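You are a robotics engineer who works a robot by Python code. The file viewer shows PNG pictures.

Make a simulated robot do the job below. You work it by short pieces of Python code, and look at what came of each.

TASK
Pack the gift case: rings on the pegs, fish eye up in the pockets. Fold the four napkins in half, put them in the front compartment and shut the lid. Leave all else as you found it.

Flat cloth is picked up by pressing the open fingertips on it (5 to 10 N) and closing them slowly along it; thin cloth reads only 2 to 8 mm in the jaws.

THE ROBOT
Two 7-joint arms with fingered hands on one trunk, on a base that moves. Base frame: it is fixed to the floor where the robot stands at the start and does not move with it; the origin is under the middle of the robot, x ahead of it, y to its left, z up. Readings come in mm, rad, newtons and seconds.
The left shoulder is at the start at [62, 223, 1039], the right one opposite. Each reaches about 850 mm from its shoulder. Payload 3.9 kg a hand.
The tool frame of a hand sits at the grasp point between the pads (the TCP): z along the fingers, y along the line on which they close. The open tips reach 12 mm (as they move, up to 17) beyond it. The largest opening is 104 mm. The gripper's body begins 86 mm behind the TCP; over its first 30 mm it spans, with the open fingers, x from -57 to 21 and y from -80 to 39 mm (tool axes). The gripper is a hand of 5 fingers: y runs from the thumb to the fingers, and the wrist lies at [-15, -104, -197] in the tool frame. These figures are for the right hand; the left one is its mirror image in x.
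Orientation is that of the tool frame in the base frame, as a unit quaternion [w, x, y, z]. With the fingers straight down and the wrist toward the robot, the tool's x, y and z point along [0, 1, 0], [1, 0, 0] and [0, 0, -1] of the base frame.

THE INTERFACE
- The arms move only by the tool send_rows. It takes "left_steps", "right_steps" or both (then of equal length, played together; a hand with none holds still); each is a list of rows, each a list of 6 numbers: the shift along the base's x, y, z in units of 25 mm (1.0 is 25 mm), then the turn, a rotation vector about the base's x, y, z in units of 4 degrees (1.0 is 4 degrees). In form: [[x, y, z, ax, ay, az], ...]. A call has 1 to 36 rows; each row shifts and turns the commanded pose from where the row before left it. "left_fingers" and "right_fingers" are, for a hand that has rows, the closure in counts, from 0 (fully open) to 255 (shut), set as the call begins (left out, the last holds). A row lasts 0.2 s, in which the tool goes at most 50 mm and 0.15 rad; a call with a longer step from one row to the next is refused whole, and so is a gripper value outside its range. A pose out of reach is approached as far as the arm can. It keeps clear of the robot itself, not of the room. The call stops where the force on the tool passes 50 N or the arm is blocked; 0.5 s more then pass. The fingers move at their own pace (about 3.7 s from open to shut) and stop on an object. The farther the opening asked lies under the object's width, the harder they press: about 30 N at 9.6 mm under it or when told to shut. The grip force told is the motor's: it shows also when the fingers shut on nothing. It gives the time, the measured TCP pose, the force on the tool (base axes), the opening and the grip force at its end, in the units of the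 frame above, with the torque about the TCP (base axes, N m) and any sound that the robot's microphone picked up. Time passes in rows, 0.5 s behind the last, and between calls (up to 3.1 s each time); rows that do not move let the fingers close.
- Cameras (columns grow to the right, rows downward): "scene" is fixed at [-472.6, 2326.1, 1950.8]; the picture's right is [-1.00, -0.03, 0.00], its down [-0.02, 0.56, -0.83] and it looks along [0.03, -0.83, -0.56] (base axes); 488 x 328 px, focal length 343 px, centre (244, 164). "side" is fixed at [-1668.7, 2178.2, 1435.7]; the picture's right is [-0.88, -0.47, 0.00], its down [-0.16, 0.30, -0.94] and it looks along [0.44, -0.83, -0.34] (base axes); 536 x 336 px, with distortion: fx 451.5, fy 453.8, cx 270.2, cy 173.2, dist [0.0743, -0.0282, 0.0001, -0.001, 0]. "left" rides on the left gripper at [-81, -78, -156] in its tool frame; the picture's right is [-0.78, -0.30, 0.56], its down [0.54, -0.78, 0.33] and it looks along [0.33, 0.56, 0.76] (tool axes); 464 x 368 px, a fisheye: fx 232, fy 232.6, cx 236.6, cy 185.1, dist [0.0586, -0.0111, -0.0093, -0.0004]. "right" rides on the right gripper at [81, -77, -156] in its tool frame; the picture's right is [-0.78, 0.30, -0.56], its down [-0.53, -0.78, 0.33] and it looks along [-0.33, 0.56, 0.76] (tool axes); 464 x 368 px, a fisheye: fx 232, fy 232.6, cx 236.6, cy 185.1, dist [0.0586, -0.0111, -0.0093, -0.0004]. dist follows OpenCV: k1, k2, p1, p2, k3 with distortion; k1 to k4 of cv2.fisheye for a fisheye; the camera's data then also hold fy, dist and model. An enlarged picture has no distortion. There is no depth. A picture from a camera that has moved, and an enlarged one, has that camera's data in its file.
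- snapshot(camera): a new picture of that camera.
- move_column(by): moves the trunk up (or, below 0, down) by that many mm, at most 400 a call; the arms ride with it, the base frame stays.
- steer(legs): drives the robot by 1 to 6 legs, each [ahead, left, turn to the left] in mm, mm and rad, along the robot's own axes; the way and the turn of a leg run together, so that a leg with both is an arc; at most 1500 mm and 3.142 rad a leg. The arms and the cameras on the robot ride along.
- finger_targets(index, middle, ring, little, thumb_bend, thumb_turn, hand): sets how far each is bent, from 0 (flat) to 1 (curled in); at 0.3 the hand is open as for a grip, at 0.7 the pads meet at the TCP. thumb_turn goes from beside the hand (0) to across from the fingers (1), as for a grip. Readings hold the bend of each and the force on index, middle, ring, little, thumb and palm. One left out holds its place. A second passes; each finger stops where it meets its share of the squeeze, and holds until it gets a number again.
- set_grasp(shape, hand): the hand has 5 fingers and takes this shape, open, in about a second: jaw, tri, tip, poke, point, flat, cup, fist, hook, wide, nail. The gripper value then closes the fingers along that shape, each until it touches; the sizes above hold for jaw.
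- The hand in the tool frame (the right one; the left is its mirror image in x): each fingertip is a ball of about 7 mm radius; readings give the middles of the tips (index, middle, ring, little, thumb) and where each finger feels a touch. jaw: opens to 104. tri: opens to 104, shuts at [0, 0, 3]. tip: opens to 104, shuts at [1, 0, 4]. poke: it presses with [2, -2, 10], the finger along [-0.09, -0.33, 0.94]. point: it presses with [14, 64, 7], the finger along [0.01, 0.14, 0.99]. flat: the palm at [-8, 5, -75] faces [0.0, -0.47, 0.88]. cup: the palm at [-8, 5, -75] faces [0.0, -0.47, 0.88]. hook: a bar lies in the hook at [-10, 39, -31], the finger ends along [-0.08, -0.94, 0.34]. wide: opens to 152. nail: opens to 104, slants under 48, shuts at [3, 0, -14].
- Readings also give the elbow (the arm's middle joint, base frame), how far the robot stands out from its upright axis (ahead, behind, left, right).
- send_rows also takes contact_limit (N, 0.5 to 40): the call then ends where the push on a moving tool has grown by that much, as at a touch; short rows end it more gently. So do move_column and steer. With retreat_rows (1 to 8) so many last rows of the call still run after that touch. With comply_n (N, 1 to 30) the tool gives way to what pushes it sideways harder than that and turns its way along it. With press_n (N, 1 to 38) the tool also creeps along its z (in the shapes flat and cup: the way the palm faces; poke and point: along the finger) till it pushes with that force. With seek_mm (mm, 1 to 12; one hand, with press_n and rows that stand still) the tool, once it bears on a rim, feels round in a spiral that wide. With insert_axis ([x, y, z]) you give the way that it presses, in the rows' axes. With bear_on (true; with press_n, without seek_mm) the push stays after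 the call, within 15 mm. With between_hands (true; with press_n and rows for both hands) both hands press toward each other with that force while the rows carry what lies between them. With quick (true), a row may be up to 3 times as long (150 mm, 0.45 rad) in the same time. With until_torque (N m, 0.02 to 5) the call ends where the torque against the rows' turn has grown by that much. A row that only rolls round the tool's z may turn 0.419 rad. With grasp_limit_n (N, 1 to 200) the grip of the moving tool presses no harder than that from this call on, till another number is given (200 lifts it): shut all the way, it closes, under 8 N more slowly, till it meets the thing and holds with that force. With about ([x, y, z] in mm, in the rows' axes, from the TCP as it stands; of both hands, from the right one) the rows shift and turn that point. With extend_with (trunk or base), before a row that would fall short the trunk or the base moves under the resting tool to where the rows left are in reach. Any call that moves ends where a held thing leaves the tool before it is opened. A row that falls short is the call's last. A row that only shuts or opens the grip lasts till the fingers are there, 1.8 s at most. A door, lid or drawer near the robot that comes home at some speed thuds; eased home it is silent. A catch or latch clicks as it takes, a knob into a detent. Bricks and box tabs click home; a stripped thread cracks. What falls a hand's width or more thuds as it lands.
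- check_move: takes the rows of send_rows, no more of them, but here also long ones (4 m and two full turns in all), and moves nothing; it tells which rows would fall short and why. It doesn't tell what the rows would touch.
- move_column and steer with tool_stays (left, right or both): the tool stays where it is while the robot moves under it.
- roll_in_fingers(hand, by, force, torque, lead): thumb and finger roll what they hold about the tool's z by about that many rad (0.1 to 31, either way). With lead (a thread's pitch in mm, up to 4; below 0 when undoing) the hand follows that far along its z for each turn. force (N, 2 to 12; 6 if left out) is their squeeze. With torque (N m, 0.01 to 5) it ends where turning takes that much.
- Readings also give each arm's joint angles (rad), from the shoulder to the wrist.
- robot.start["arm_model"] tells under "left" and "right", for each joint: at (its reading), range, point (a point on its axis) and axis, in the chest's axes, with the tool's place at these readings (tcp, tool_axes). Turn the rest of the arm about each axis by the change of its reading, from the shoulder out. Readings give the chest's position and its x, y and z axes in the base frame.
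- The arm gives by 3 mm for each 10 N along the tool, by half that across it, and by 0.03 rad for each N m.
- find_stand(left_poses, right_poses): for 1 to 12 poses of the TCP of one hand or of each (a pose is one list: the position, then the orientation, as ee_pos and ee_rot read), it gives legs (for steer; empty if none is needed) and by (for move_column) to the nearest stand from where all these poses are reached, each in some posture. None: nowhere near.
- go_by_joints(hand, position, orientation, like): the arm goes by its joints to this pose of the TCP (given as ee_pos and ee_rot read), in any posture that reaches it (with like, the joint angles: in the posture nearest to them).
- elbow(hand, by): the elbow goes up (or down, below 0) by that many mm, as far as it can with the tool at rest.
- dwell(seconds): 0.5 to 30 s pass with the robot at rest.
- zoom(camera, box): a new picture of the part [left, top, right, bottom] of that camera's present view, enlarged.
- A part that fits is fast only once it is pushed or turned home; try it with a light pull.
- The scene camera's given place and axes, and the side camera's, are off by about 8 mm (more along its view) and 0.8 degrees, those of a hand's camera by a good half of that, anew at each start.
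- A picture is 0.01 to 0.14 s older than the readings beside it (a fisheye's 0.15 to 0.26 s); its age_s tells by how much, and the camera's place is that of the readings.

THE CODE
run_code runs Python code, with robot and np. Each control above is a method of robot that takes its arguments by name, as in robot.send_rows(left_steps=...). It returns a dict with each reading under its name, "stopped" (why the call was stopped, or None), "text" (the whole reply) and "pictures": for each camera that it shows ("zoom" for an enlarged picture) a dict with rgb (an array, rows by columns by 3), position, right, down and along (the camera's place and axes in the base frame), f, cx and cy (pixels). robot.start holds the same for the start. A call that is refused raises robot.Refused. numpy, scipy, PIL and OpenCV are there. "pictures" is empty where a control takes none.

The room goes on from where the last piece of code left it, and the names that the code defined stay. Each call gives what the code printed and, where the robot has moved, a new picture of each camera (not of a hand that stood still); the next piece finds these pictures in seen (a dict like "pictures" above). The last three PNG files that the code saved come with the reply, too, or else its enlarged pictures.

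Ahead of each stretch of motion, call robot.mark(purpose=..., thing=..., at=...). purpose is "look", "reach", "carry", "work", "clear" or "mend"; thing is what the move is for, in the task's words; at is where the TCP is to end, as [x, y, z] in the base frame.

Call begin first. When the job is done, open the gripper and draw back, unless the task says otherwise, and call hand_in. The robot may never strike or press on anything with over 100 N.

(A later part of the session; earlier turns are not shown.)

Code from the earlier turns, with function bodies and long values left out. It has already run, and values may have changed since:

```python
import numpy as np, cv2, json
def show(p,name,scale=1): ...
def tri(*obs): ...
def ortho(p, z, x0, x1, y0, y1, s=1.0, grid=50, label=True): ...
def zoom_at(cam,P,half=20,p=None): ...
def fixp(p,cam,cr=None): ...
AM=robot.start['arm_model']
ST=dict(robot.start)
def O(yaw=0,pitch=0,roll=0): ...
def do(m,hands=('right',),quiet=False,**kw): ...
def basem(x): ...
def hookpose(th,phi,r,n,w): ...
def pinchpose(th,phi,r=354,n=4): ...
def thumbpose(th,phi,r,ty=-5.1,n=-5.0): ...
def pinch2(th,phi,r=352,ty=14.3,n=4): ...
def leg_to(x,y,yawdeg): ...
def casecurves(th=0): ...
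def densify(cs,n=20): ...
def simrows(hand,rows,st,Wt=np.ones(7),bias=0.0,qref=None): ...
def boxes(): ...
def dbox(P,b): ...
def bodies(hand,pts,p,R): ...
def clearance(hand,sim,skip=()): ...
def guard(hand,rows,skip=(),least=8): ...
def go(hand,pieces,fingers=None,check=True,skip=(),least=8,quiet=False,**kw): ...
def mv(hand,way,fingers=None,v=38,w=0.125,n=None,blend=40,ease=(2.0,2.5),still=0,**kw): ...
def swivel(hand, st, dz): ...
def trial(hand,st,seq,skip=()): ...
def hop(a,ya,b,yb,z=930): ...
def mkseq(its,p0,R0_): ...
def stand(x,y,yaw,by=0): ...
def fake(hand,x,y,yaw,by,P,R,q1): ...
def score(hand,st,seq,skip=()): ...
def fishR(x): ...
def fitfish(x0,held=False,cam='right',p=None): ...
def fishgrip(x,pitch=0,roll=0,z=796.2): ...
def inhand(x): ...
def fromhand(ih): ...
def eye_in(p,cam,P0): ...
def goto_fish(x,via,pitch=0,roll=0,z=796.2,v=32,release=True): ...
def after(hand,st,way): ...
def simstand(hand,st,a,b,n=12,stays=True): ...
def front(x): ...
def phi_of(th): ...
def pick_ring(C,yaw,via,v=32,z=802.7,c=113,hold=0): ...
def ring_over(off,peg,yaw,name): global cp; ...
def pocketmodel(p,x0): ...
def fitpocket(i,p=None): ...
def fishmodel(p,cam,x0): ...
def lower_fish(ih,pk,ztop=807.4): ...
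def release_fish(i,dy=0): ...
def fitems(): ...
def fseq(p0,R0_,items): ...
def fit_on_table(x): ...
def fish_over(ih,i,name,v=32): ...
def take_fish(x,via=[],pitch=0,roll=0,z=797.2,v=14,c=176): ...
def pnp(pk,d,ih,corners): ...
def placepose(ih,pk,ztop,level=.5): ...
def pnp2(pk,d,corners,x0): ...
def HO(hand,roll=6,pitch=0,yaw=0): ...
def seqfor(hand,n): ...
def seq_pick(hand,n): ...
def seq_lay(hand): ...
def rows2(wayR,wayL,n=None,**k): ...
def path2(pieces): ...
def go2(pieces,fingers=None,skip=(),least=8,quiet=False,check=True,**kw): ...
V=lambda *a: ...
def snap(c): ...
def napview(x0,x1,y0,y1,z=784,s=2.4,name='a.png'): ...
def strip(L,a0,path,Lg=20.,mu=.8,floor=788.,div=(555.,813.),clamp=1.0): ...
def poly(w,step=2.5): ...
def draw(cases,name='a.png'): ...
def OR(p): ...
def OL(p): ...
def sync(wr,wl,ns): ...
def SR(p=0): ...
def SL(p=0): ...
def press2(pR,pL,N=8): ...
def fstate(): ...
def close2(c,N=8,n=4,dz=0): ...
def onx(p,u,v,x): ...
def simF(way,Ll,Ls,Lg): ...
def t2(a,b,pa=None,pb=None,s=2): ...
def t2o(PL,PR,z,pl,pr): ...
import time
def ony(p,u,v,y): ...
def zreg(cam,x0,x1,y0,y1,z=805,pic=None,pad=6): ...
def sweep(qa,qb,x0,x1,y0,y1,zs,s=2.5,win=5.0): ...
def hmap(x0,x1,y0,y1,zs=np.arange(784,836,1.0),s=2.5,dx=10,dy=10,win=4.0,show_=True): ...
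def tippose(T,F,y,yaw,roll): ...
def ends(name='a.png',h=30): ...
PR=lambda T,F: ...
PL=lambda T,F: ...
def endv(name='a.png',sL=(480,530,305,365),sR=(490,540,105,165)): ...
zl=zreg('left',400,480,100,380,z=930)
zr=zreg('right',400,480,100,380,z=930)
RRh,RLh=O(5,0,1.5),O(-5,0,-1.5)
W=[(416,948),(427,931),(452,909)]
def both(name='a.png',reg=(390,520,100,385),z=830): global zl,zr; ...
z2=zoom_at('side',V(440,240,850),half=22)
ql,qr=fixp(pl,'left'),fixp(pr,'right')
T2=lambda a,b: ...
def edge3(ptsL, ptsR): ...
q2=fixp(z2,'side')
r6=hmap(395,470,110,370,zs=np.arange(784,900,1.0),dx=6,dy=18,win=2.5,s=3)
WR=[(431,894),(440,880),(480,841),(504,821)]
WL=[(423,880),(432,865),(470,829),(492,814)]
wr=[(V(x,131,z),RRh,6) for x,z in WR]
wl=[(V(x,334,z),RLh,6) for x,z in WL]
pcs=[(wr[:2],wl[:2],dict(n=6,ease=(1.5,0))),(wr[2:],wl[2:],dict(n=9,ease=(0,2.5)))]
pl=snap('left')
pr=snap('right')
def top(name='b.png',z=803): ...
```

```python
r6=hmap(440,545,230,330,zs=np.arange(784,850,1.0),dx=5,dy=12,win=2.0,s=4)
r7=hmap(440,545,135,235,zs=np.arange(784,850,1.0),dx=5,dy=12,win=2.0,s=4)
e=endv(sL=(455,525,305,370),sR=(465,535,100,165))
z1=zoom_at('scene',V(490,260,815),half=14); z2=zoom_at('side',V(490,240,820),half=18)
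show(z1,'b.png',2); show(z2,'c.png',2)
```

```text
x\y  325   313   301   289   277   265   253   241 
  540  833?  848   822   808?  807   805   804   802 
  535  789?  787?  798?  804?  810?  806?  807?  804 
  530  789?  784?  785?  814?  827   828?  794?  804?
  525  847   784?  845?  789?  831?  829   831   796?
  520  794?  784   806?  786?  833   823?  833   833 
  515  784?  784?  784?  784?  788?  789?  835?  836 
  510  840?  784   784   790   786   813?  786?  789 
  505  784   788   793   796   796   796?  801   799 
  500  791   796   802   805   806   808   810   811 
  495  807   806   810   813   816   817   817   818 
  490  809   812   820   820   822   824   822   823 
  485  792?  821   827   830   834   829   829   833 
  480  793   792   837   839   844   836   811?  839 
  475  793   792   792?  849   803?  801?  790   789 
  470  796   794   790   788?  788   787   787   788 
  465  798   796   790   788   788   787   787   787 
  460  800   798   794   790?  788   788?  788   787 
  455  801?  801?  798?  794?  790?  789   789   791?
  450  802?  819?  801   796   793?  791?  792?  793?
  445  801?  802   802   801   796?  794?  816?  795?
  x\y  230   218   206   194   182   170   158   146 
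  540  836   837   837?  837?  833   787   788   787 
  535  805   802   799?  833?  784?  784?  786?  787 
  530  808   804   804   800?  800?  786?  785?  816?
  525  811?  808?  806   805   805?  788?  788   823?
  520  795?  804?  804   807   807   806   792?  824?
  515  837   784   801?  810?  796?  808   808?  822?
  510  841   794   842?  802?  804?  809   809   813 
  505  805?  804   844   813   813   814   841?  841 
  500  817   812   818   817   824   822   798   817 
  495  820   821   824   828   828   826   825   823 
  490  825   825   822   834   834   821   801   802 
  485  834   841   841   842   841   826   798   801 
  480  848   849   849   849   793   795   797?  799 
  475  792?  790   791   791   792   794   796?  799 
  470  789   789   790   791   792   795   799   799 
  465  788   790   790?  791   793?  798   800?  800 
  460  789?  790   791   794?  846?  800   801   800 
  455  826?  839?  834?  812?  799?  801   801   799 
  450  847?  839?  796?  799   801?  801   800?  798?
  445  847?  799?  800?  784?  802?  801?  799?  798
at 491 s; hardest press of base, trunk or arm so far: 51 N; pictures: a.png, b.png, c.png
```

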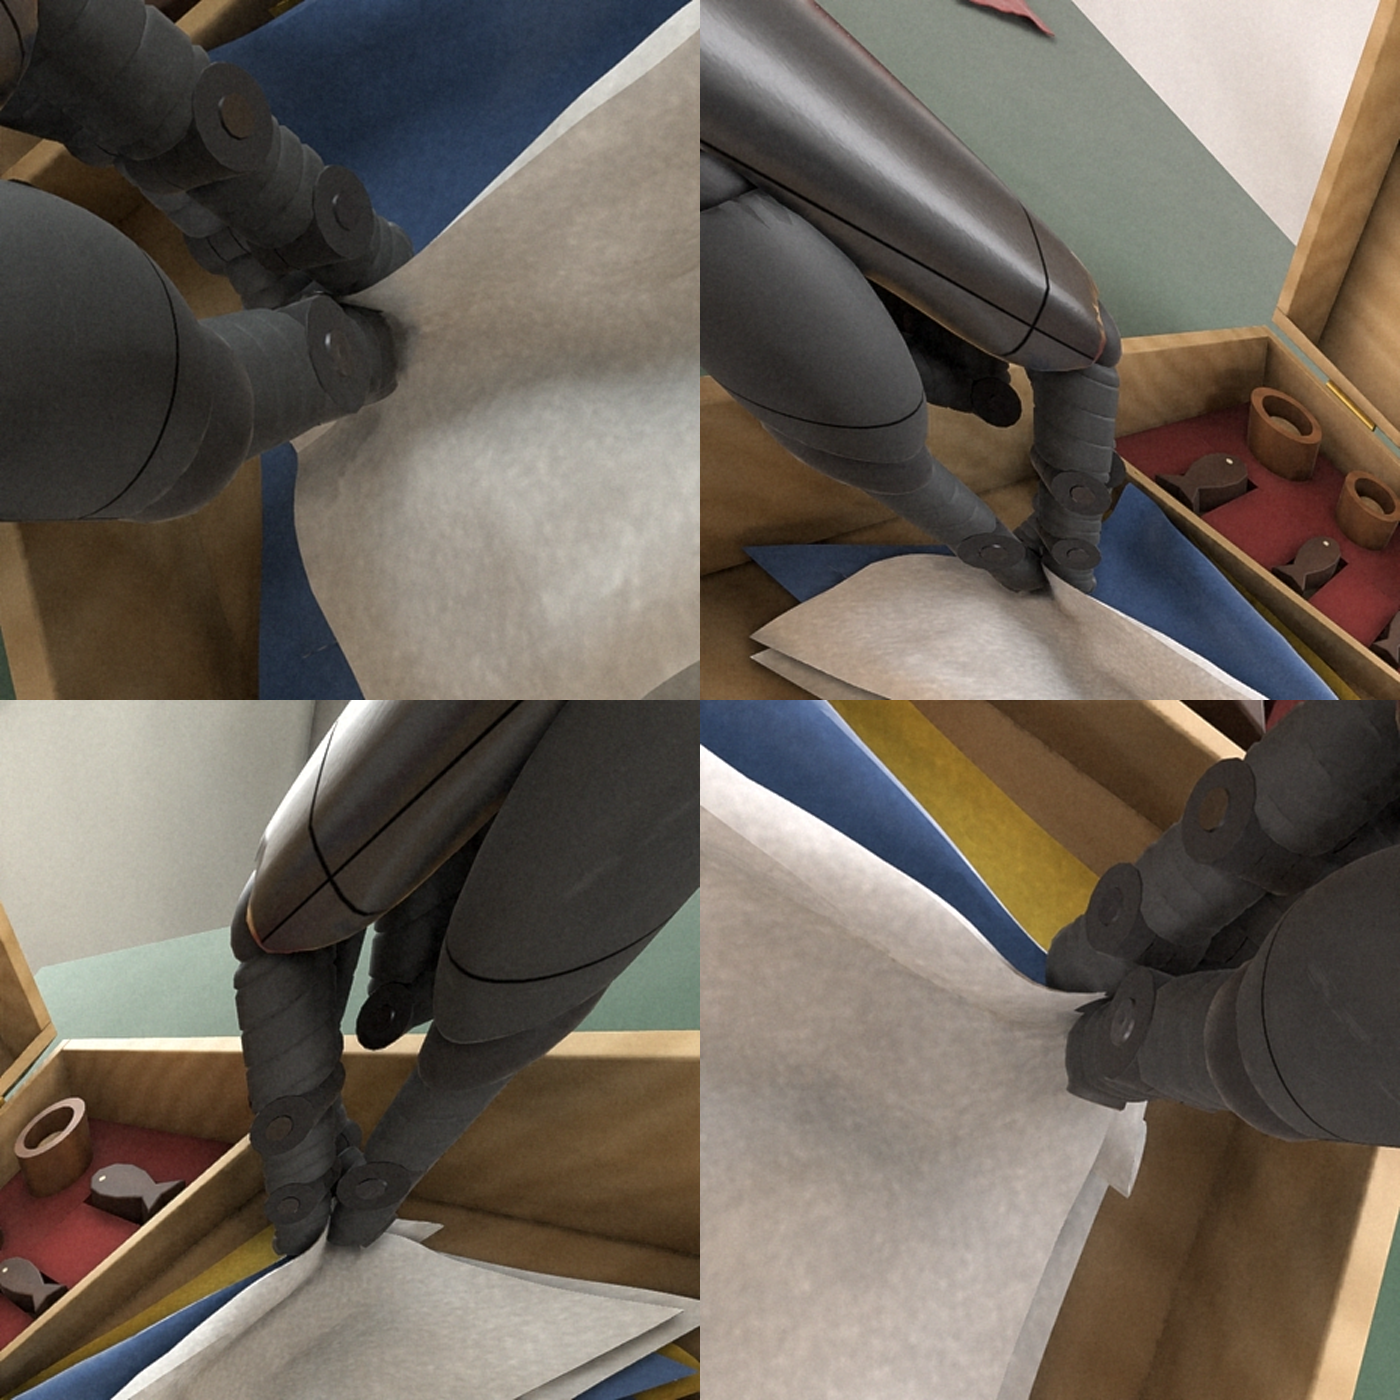

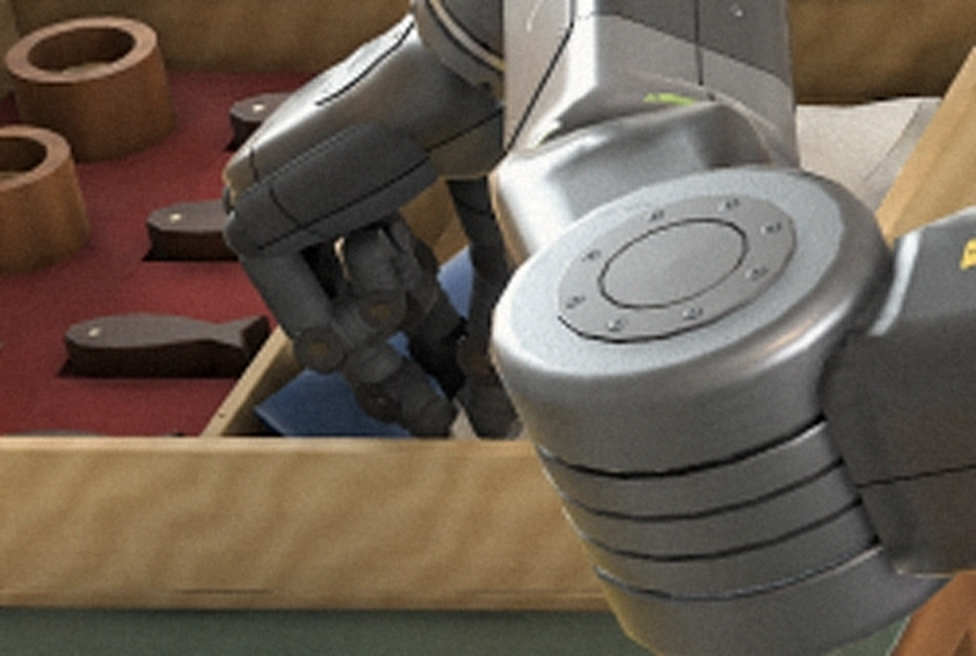

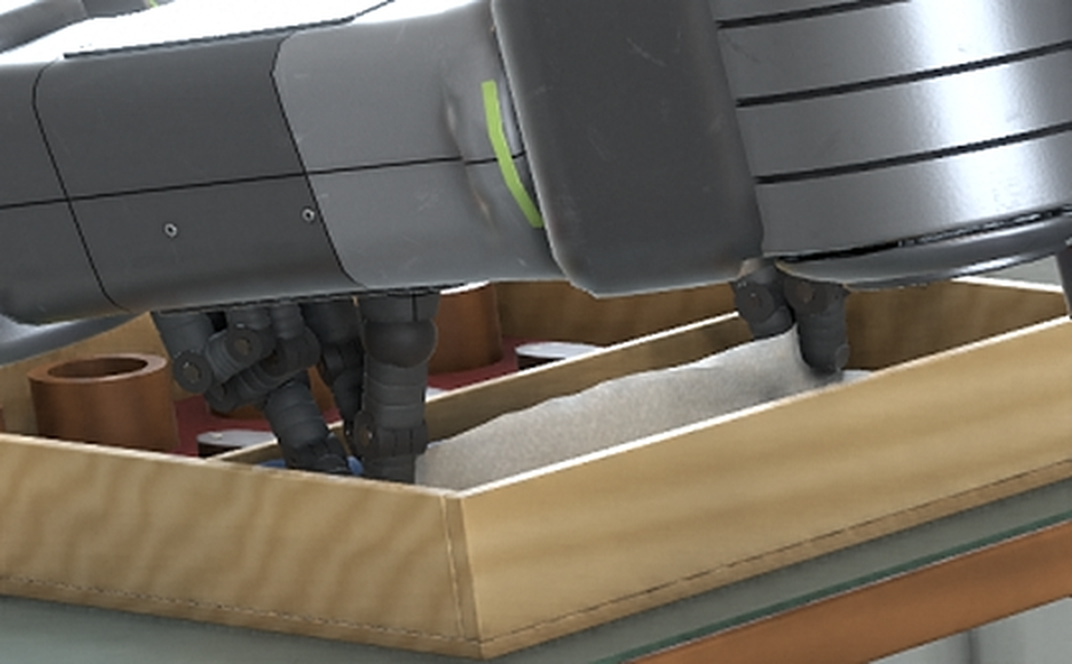

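```python
def runF(way,Ll=131,Ls=81,Lg=20,mu=1.0):
    pa=poly([(950-x,z-6,-p) for x,z,p in way],3.0)
    o=[strip(Ll,-8,pa,Lg,mu=mu,div=(558,830.6),floor=790),strip(Ls,8,pa,Lg,mu=mu,div=(558,830.6),floor=791.5)]
    return [[np.c_[950-X[:,0],X[:,1]] for X in s] for s in o]
act=[(440,960,0),(416,944,0),(427,927,0),(452,905,0),(427,887,0),(436,872,0),(475,835,0),(498,817,0)]
t0=time.time()
cases=[runF(act,Lg=L) for L in (12,16,20)]
print(time.time()-t0)
draw(cases,'a.png')
```

```text
2.9666879177093506
at 491 s; hardest press of base, trunk or arm so far: 51 N; pictures: a.png
```

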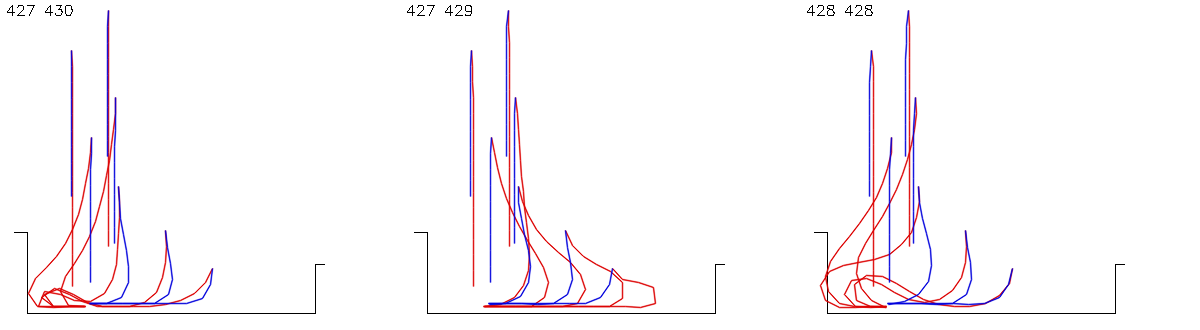

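```python
robot.mark(purpose='work',thing='white napkin (roll the fold out flat)',at=[518,131,814])
wr=[(V(514,131,820),O(5,7,1.5),4),(V(518,131,814),O(5,12,1.5))]; wl=[(V(502,334,813),O(-5,7,-1.5),4),(V(506,334,808),O(-5,12,-1.5))]
try: r=go2([(wr,wl,dict(n=6,ease=(1,2)))],least=5)
except RuntimeError as ex: print(ex)
e=endv(sL=(465,535,300,370),sR=(475,545,100,170))
top()
```

```text
clear: [(43, 'palm', 'case', 5), (70, 'wrist', 'case', 5), (93, 'palm', 'table', 5)] elbow-> [144. -89. 937.]
  clear: [(37, 'palm', 'case', 5), (64, 'wrist', 'case', 5), (87, 'palm', 'table', 5)] elbow-> [270. 654. 975.]
  cam gap 66 rows 6
t=492.2 stop=None base=[-116.5, 379.2, -0.003]
  right p=[517.6, 131.0, 814.1] ypr=[ 5.23 12.26  1.4 ] F=[-0.4, 0.9, 0.4] open=0.0 grip=12.4 ff=[0.1, 0.0, 0.1, 0.0, 0.0, 0.1] elbow=[140.0, -88.0, 941.0] q=[1.25, 0.91, -1.04, 1.76, 0.75, -1.05, 0.76]
  left p=[506.2, 334.2, 808.5] ypr=[-5.09 11.83 -1.18] F=[0.1, 0.0, -0.1] open=0.0 grip=12.0 ff=[0.0, 0.0, 0.0, 0.1, 0.0, 0.1] elbow=[268.0, 655.0, 980.0] q=[1.57, 0.21, -1.51, 1.53, 0.57, -1.31, 1.34]
  extra {"left joints allow a turn about the tool's z of": [2.269, -1.571], "right joints allow a turn about the tool's z of": [2.618, -2.967], 'hardest press of base, trunk or arm so far': '51 N', 'stops so far': 1}
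at 492 s; hardest press of base, trunk or arm so far: 51 N; pictures: scene, right, left, side, a.png, b.png
```

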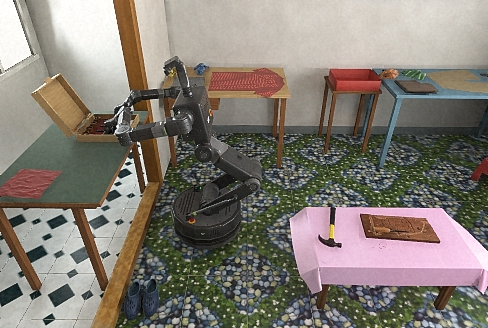

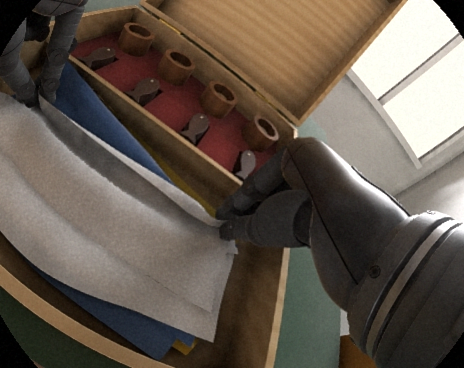

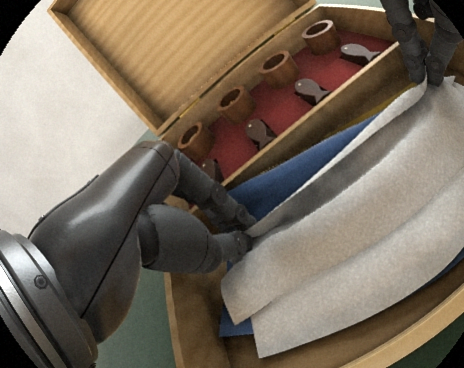

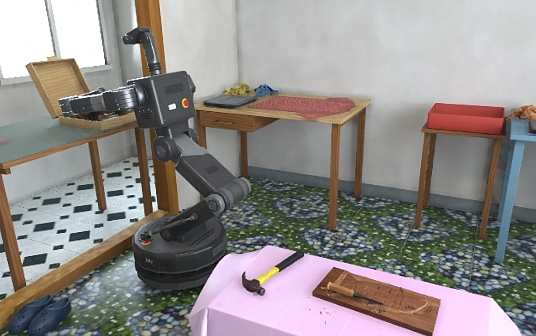

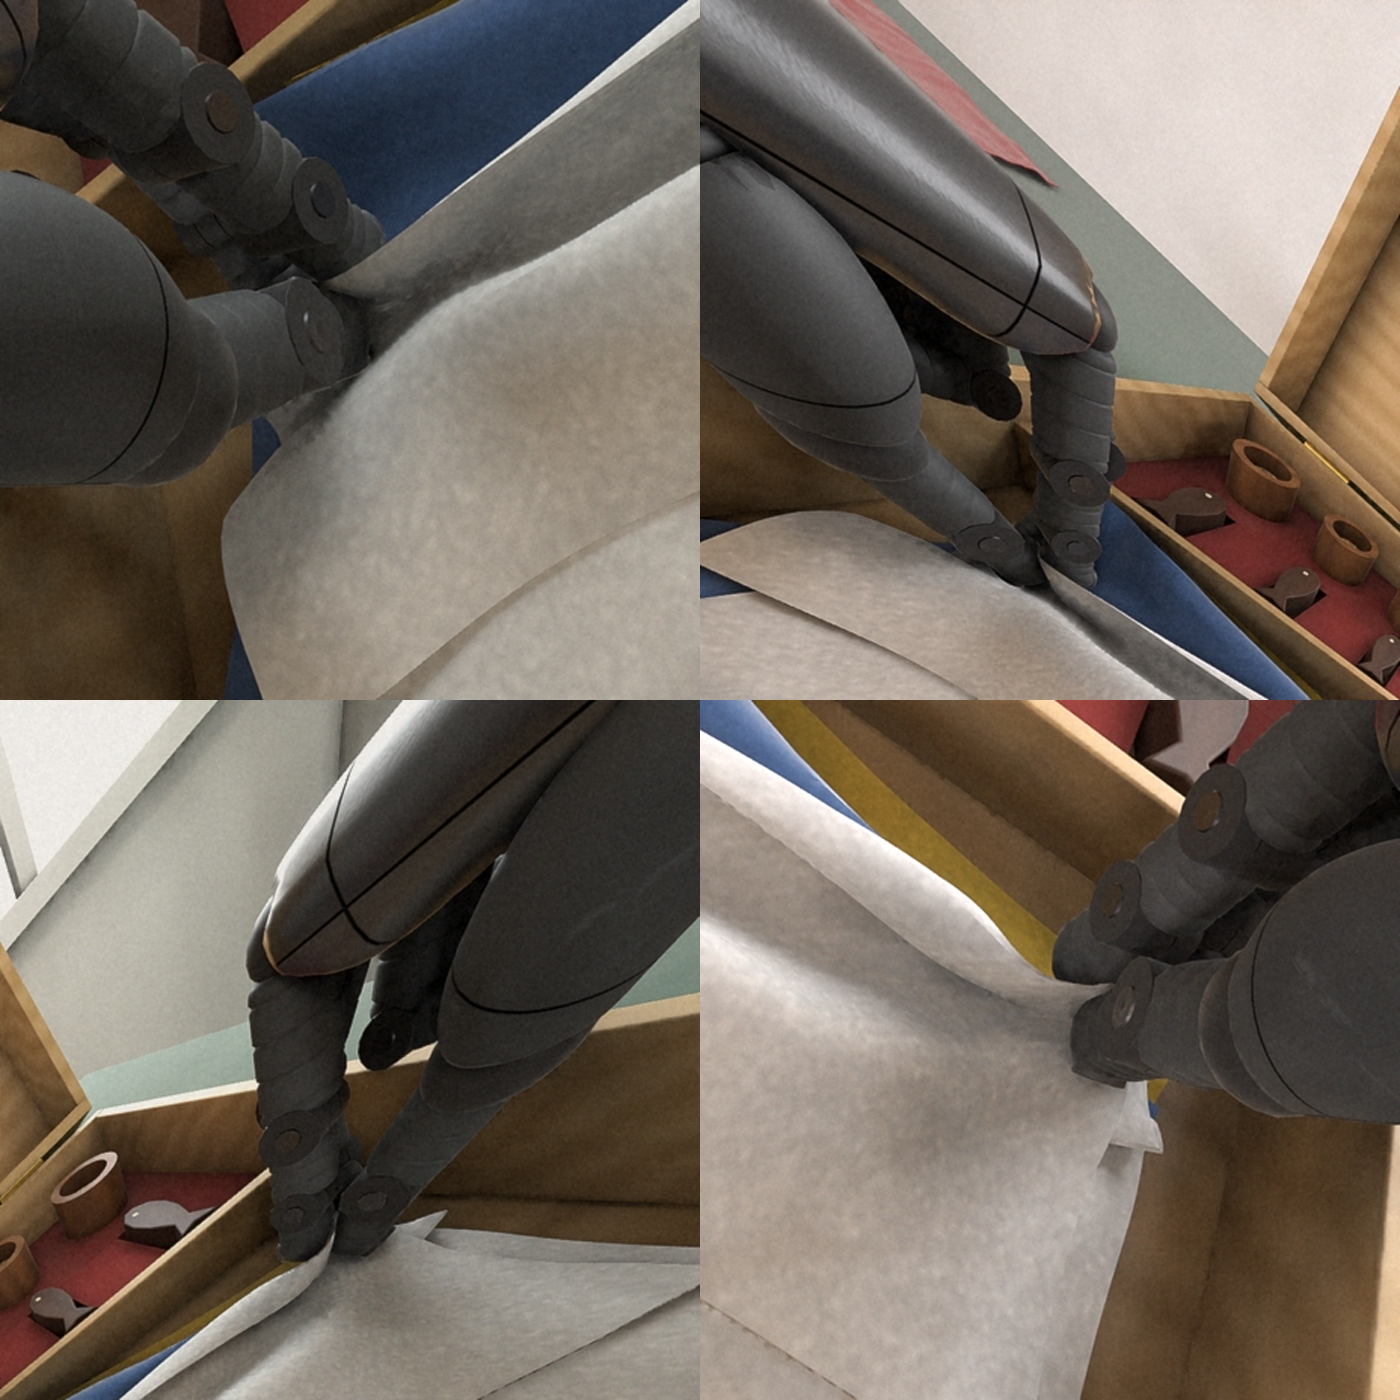

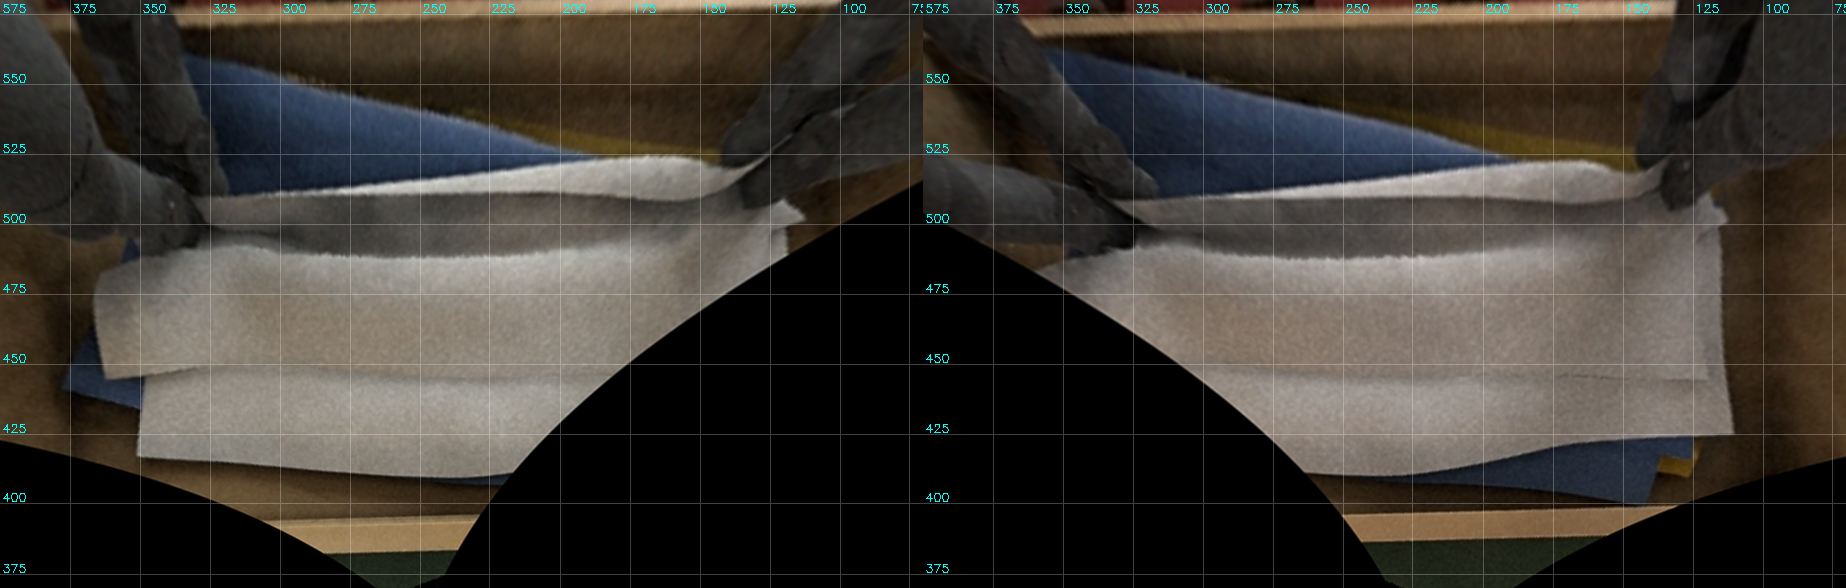

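```python
print(AM['right']['range'],AM['left']['range'])
for h,y,s,c in(('right',134,1,393.5),('left',333,-1,386.7)):
    Oh=lambda p,yw=5: O(s*yw,p,s*1.5)
    seq=[('up',[(V(440,y,985),Oh(5))]),('out',[(V(c-20,y,975),Oh(10)),(V(c-12,y,940),Oh(10))]),('drape',[(V(c+45,y,926),Oh(5)),(V(c+90,y,825),Oh(0))]),
         ('rise',[(V(c+80,y,875),Oh(15)),(V(c-10,y,895),Oh(45))]),('front',[(V(c-60,y,850),Oh(65))]),('pinch',[(V(c-19,y,834),Oh(65))]),
         ('lift',[(V(400,y,940),Oh(50)),(V(415,y,1055),Oh(35))]),('lay',[(V(525,y,920),Oh(20)),(V(440,y,870),Oh(10)),(V(425,y,835),Oh(5))])]
    print(h); trial(h,ST,seq)
```

```text
[[-1.15192, 2.96706], [-0.40143, 2.56563], [-2.56563, 2.56563], [0.03491, 2.51327], [-2.86234, 2.86234], [-2.00713, 2.00713], [-3.00197, 3.00197]] [[-1.15192, 2.96706], [-0.40143, 2.56563], [-2.56563, 2.56563], [0.03491, 2.51327], [-2.86234, 2.86234], [-2.00713, 2.00713], [-3.00197, 3.00197]]
right
  up      err  0 [1.6, 0.93, -0.91, 1.9, 1.14, -1.57, 0.73] [ 156.  -97. 1016.] [(49, 'palm', 'case', 0), (76, 'wrist', 'case', 0)]
  out     err  0 [1.43, 1.14, -0.89, 2.24, 1.05, -1.44, 0.91] [  97. -134. 1000.] [(124, 'fore', 'post', 0), (153, 'elbow', 'post', 0)]
  drape   err  0 [1.34, 0.89, -1.04, 1.75, 0.95, -1.29, 0.7] [155. -86. 956.] [(52, 'palm', 'case', 7), (99, 'wrist', 'case', 7)]
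  rise    err  0 [0.82, 1.36, -0.92, 2.48, -0.17, -0.96, 1.52] [  10. -160.  974.] [(58, 'palm', 'case', 0), (103, 'wrist', 'case', 0)]
  front   err  0 [0.41, 1.32, -1.06, 2.41, -1.21, -1.13, 2.04] [ -20. -156.  944.] [(111, 'palm', 'case', 2), (124, 'palm', 'table', 4)]
  pinch   err  0 [0.48, 1.23, -1.04, 2.27, -1.18, -1.04, 2.05] [  -4. -145.  918.] [(72, 'palm', 'case', 3), (86, 'palm', 'table', 3)]
  lift    err  0 [1.48, 1.15, -0.76, 2.28, 0.83, -1.29, 0.94] [  94. -137. 1010.] [(75, 'palm', 'case', 0), (91, 'palm', 'table', 0)]
  lay     err  0 [1.25, 1.05, -0.99, 2.06, 0.88, -1.27, 0.85] [ 110. -119.  959.] [(63, 'palm', 'case', 11), (110, 'wrist', 'case', 11)]
left
  up      err  0 [1.86, 0.2, -1.27, 1.63, 0.98, -1.66, 1.24] [ 274.  647. 1077.] [(44, 'palm', 'case', 0), (72, 'wrist', 'case', 0)]
  out     err  0 [1.79, 0.23, -1.34, 1.97, 0.86, -1.75, 1.5] [ 274.  660. 1053.] [(169, 'palm', 'case', 5), (211, 'elbow', 'table', 5)]
  drape   err  0 [1.62, 0.2, -1.44, 1.5, 0.83, -1.41, 1.24] [273. 647. 996.] [(52, 'palm', 'case', 7), (99, 'wrist', 'case', 7)]
  rise    err  0 [1.64, 0.21, -1.75, 2.19, -0.04, -1.87, 1.74] [272. 653. 996.] [(58, 'palm', 'case', 0), (103, 'wrist', 'case', 0)]
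  front   err 15 [1.33, 0.16, -1.99, 2.12, -0.78, -1.99, 1.65] [245. 636. 896.] [(80, 'elbow', 'table', 4), (92, 'upper', 'table', 4)]
  pinch   err  0 [1.33, 0.2, -1.96, 2.01, -0.75, -1.88, 1.74] [243. 650. 897.] [(71, 'palm', 'case', 3), (79, 'elbow', 'table', 0)]
  lift    err  0 [1.73, 0.18, -1.14, 2.0, 0.4, -1.84, 1.26] [ 277.  643. 1038.] [(73, 'palm', 'case', 0), (84, 'elbow', 'table', 0)]
  lay     err  0 [1.42, 0.2, -1.24, 1.78, 0.57, -1.66, 1.25] [259. 650. 935.] [(63, 'palm', 'case', 11), (105, 'elbow', 'table', 11)]
at 492 s; hardest press of base, trunk or arm so far: 51 N; pictures: none, as the robot has not moved
```

```python
def shifted(st,h,d):
    s2=dict(st); s2['chest position']=np.array(st['chest position'])+d; s2[h+'_ee_pos']=np.array(st[h+'_ee_pos'])+d; return s2
for bx,by in((-196,379),(-196,340),(-216,330)):
  d=V(bx+116.5,by-379.2,0); print('BASE',bx,by)
  for h,y,s,c in(('right',134,1,393.5),('left',333,-1,386.7)):
    Oh=lambda p,yw=5: O(s*yw,p,s*1.5)
    st=after(h,ST,[(V(460,y,985),Oh(10))]); st=shifted(st,h,d)
    seq=[('out',[(V(c-20,y,975),Oh(10)),(V(c-12,y,940),Oh(10))]),('drape',[(V(c+45,y,926),Oh(5)),(V(c+90,y,825),Oh(0))]),
         ('rise',[(V(c+80,y,875),Oh(15)),(V(c-10,y,895),Oh(45,8))]),('front',[(V(c-60,y,850),Oh(62,10))]),('pinch',[(V(c-19,y,834),Oh(62,10))]),
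         ('lift',[(V(400,y,940),Oh(50,8)),(V(415,y,1055),Oh(35))]),('lay',[(V(525,y,920),Oh(20))]),('end',[(V(440,y,870),Oh(10)),(V(425,y,835),Oh(5))])]
    print(h); trial(h,st,seq)
```

```text
BASE -196 379
right
  out     err  0 [1.47, 0.97, -0.94, 1.95, 0.99, -1.39, 0.76] [  63. -105.  991.] [(165, 'palm', 'post', 3), (169, 'palm', 'case', 3)]
  drape   err  0 [1.42, 0.69, -1.06, 1.37, 0.97, -1.22, 0.51] [122. -39. 959.] [(52, 'palm', 'case', 7), (99, 'wrist', 'case', 7)]
  rise    err  0 [0.88, 1.16, -0.83, 2.2, 0.01, -0.77, 1.29] [ -28. -138.  934.] [(58, 'palm', 'case', 0), (103, 'wrist', 'case', 0)]
  front   err  0 [0.28, 1.12, -0.58, 2.21, -1.01, -0.66, 1.92] [-100. -133.  885.] [(108, 'palm', 'case', 2), (123, 'palm', 'table', 4)]
  pinch   err  0 [0.39, 1.0, -0.62, 2.05, -1.02, -0.56, 1.91] [ -77. -113.  857.] [(69, 'palm', 'case', 3), (86, 'palm', 'table', 3)]
  lift    err  0 [1.55, 1.01, -0.9, 2.0, 0.77, -1.17, 0.84] [  56. -113. 1010.] [(72, 'palm', 'case', 0), (91, 'palm', 'table', 0)]
  lay     err  0 [1.49, 0.75, -1.04, 1.46, 0.82, -1.02, 0.61] [116. -53. 980.] [(125, 'fore', 'post', 8), (148, 'palm', 'case', 8)]
  end     err  0 [1.37, 0.89, -1.09, 1.73, 0.91, -1.19, 0.72] [ 78. -87. 962.] [(63, 'palm', 'case', 6), (110, 'wrist', 'case', 6)]
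left
  out     err  0 [1.78, 0.23, -1.35, 1.7, 0.82, -1.58, 1.31] [ 195.  657. 1049.] [(169, 'palm', 'case', 3), (219, 'palm', 'table', 3)]
  drape   err  0 [1.63, 0.08, -1.4, 1.1, 0.87, -1.25, 1.0] [ 197.  607. 1001.] [(52, 'palm', 'case', 7), (99, 'wrist', 'case', 7)]
  rise    err  0 [1.58, 0.31, -1.65, 1.99, -0.07, -1.52, 1.64] [184. 685. 980.] [(58, 'palm', 'case', 0), (103, 'wrist', 'case', 0)]
  front   err  0 [1.43, 0.29, -1.9, 2.02, -0.62, -1.68, 1.8] [171. 678. 928.] [(107, 'palm', 'case', 2), (121, 'palm', 'table', 4)]
  pinch   err  0 [1.43, 0.29, -1.9, 1.87, -0.61, -1.55, 1.88] [172. 679. 929.] [(67, 'palm', 'case', 3), (84, 'palm', 'table', 3)]
  lift    err  0 [1.91, 0.25, -1.36, 1.75, 0.53, -1.5, 1.35] [ 190.  665. 1090.] [(70, 'palm', 'case', 0), (89, 'palm', 'table', 0)]
  lay     err  0 [1.74, 0.12, -1.43, 1.19, 0.65, -1.14, 1.13] [ 199.  621. 1034.] [(148, 'palm', 'case', 8), (161, 'wrist', 'case', 8)]
  end     err  0 [1.63, 0.19, -1.45, 1.46, 0.77, -1.35, 1.23] [ 195.  645. 1000.] [(63, 'palm', 'case', 6), (108, 'wrist', 'case', 6)]
BASE -196 340
right
  out     err  0 [1.5, 0.88, -0.97, 1.96, 0.94, -1.45, 0.85] [  88. -124.  990.] [(132, 'palm', 'post', 0), (144, 'wrist', 'post', 0)]
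  drape   err  0 [1.44, 0.63, -1.09, 1.38, 0.92, -1.24, 0.59] [135. -60. 959.] [(52, 'palm', 'case', 7), (99, 'wrist', 'case', 7)]
  rise    err  0 [0.97, 1.06, -0.93, 2.22, -0.03, -0.9, 1.28] [   1. -160.  921.] [(58, 'palm', 'case', 0), (103, 'wrist', 'case', 0)]
  front   err  0 [0.46, 1.06, -0.81, 2.24, -0.95, -0.78, 1.8] [ -70. -161.  875.] [(108, 'palm', 'case', 2), (123, 'palm', 'table', 4)]
  pinch   err  0 [0.54, 0.97, -0.82, 2.08, -0.96, -0.69, 1.82] [ -49. -144.  856.] [(69, 'palm', 'case', 3), (86, 'palm', 'table', 3)]
  lift    err  0 [1.57, 0.9, -0.92, 2.02, 0.7, -1.26, 0.9] [  83. -130. 1008.] [(72, 'palm', 'case', 0), (91, 'palm', 'table', 0)]
  lay     err  0 [1.5, 0.67, -1.06, 1.48, 0.76, -1.06, 0.68] [131. -73. 978.] [(117, 'fore', 'post', 8), (148, 'palm', 'case', 8)]
  end     err  0 [1.38, 0.8, -1.1, 1.75, 0.85, -1.25, 0.79] [  97. -106.  956.] [(63, 'palm', 'case', 6), (110, 'wrist', 'case', 6)]
left
  out     err  0 [1.76, 0.34, -1.33, 1.79, 0.84, -1.57, 1.28] [ 187.  655. 1044.] [(169, 'palm', 'case', 4), (219, 'palm', 'table', 4)]
  drape   err  0 [1.62, 0.19, -1.39, 1.2, 0.88, -1.26, 0.98] [194. 605. 997.] [(52, 'palm', 'case', 7), (99, 'wrist', 'case', 7)]
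  rise    err  0 [1.53, 0.44, -1.6, 2.07, -0.1, -1.47, 1.59] [168. 686. 968.] [(58, 'palm', 'case', 0), (103, 'wrist', 'case', 0)]
  front   err  0 [1.35, 0.44, -1.84, 2.1, -0.71, -1.59, 1.75] [149. 686. 912.] [(107, 'palm', 'case', 2), (121, 'palm', 'table', 4)]
  pinch   err  0 [1.36, 0.43, -1.83, 1.95, -0.69, -1.47, 1.84] [151. 684. 915.] [(67, 'palm', 'case', 3), (84, 'palm', 'table', 3)]
  lift    err  0 [1.88, 0.36, -1.33, 1.83, 0.53, -1.49, 1.31] [ 182.  661. 1081.] [(70, 'palm', 'case', 0), (89, 'palm', 'table', 0)]
  lay     err  0 [1.72, 0.23, -1.4, 1.28, 0.65, -1.14, 1.1] [ 195.  617. 1029.] [(148, 'palm', 'case', 8), (161, 'wrist', 'case', 8)]
  end     err  0 [1.62, 0.3, -1.43, 1.55, 0.77, -1.35, 1.2] [188. 641. 996.] [(63, 'palm', 'case', 6), (108, 'wrist', 'case', 6)]
BASE -216 330
right
  out     err  0 [1.52, 0.82, -0.99, 1.88, 0.92, -1.44, 0.83] [  83. -120.  990.] [(125, 'palm', 'post', 0), (145, 'wrist', 'post', 0)]
  drape   err  0 [1.46, 0.56, -1.09, 1.27, 0.92, -1.22, 0.56] [128. -51. 962.] [(52, 'palm', 'case', 7), (99, 'wrist', 'case', 7)]
  rise    err  0 [1.01, 0.99, -0.95, 2.15, -0.01, -0.9, 1.24] [  -1. -158.  913.] [(58, 'palm', 'case', 0), (103, 'wrist', 'case', 0)]
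  front   err  0 [0.51, 0.99, -0.8, 2.18, -0.9, -0.75, 1.74] [ -76. -158.  859.] [(108, 'palm', 'case', 2), (123, 'palm', 'table', 4)]
  pinch   err  0 [0.58, 0.9, -0.81, 2.02, -0.93, -0.66, 1.77] [ -55. -139.  843.] [(69, 'palm', 'case', 3), (86, 'palm', 'table', 3)]
  lift    err  0 [1.59, 0.85, -0.95, 1.95, 0.67, -1.24, 0.89] [  78. -128. 1010.] [(72, 'palm', 'case', 0), (91, 'palm', 'table', 0)]
  lay     err  0 [1.53, 0.61, -1.08, 1.37, 0.76, -1.03, 0.66] [124. -66. 982.] [(121, 'fore', 'post', 8), (148, 'palm', 'case', 8)]
  end     err  0 [1.41, 0.74, -1.12, 1.66, 0.85, -1.24, 0.77] [  91. -101.  958.] [(63, 'palm', 'case', 6), (110, 'wrist', 'case', 6)]
left
  out     err  0 [1.76, 0.36, -1.33, 1.73, 0.84, -1.52, 1.22] [ 165.  650. 1043.] [(169, 'palm', 'case', 4), (219, 'palm', 'table', 4)]
  drape   err  0 [1.63, 0.17, -1.38, 1.11, 0.9, -1.21, 0.9] [175. 589. 999.] [(52, 'palm', 'case', 7), (99, 'wrist', 'case', 7)]
  rise    err  0 [1.51, 0.47, -1.56, 2.02, -0.1, -1.39, 1.56] [143. 685. 965.] [(58, 'palm', 'case', 0), (103, 'wrist', 'case', 0)]
  front   err  0 [1.31, 0.49, -1.77, 2.06, -0.72, -1.49, 1.75] [120. 689. 906.] [(107, 'palm', 'case', 2), (121, 'palm', 'table', 4)]
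  pinch   err  0 [1.32, 0.47, -1.76, 1.91, -0.71, -1.38, 1.84] [123. 684. 908.] [(67, 'palm', 'case', 3), (84, 'palm', 'table', 3)]
  lift    err  0 [1.87, 0.38, -1.33, 1.78, 0.53, -1.43, 1.27] [ 160.  657. 1077.] [(70, 'palm', 'case', 0), (89, 'palm', 'table', 0)]
  lay     err  0 [1.72, 0.21, -1.39, 1.19, 0.67, -1.08, 1.04] [ 176.  603. 1029.] [(148, 'palm', 'case', 8), (161, 'wrist', 'case', 8)]
  end     err  0 [1.62, 0.3, -1.42, 1.48, 0.78, -1.3, 1.14] [167. 632. 997.] [(63, 'palm', 'case', 6), (108, 'wrist', 'case', 6)]
at 492 s; hardest press of base, trunk or arm so far: 51 N; pictures: none, as the robot has not moved
```

```python
robot.mark(purpose='mend',thing='white napkin (drape its long edge over the front wall to take it by that edge)',at=[374,131,980])
wr=[(V(500,131,850),O(5,8,1.5),15),(V(458,131,925),O(5,4,1.5),20),(V(454,131,980),O(5,3,1.5))]
wl=[(V(490,334,846),O(-5,8,-1.5),15),(V(451,334,923),O(-5,4,-1.5),20),(V(447,334,980),O(-5,3,-1.5))]
try: r=go2([(wr,wl,dict(n=10,ease=(1.5,1.5)))],least=5)
except RuntimeError as ex: print(ex)
r=do('steer',hands=('right','left'),legs=[[-80,0,0]])
pl=snap('left'); pr=snap('right'); show(np.hstack([pl['rgb'],pr['rgb']]),'a.png',2)
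z1=zoom_at('scene',V(380,240,890),half=28); z2=zoom_at('side',V(380,240,880),half=30)
show(z1,'b.png',2); show(z2,'c.png',2)
```

```text
clear: [(49, 'palm', 'case', 0), (77, 'wrist', 'case', 0), (100, 'palm', 'table', 0)] elbow-> [ 165.  -90. 1016.]
  clear: [(44, 'palm', 'case', 0), (73, 'wrist', 'case', 0), (95, 'palm', 'table', 0)] elbow-> [ 274.  645. 1075.]
  cam gap 65 rows 10
t=494.7 stop=None base=[-116.5, 379.2, -0.003]
  right p=[454.4, 131.0, 979.6] ypr=[5.15 3.07 1.4 ] F=[-0.1, 0.7, 0.2] open=0.0 grip=12.1 ff=[0.0, 0.0, 0.1, 0.0, 0.1, 0.0] elbow=[162.0, -88.0, 1018.0] q=[1.62, 0.9, -0.93, 1.82, 1.14, -1.57, 0.69]
  left p=[447.8, 334.2, 980.6] ypr=[-4.9   3.24 -1.73] F=[0.2, -0.4, -0.2] open=0.0 grip=12.1 ff=[0.0, 0.1, 0.1, 0.0, 0.0, 0.0] elbow=[272.0, 647.0, 1077.0] q=[1.86, 0.19, -1.27, 1.58, 1.0, -1.65, 1.22]
  extra {"left joints allow a turn about the tool's z of": [2.269, -1.396], "right joints allow a turn about the tool's z of": [2.618, -2.094], 'hardest press of base, trunk or arm so far': '51 N', 'stops so far': 1}
t=496.5 stop=None base=[-191.6, 386.3, -0.004]
  right p=[375.5, 131.3, 979.3] ypr=[5.15 3.07 1.4 ] F=[-0.1, 0.8, 0.2] open=0.0 grip=12.0 ff=[0.0, 0.1, 0.0, 0.1, 0.0, 0.1] elbow=[83.0, -88.0, 1018.0] q=[1.62, 0.9, -0.93, 1.82, 1.14, -1.57, 0.69]
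  left p=[369.0, 334.6, 979.6] ypr=[-4.9   3.24 -1.73] F=[0.4, -0.2, 0.3] open=0.0 grip=12.1 ff=[0.0, 0.0, 0.0, 0.1, 0.1, 0.1] elbow=[192.0, 648.0, 1076.0] q=[1.86, 0.19, -1.27, 1.58, 1.0, -1.65, 1.22]
  extra {'hardest press of base, trunk or arm so far': '51 N', 'stops so far': 1}
at 498 s; hardest press of base, trunk or arm so far: 51 N; pictures: scene, right, left, side, a.png, b.png, c.png
```

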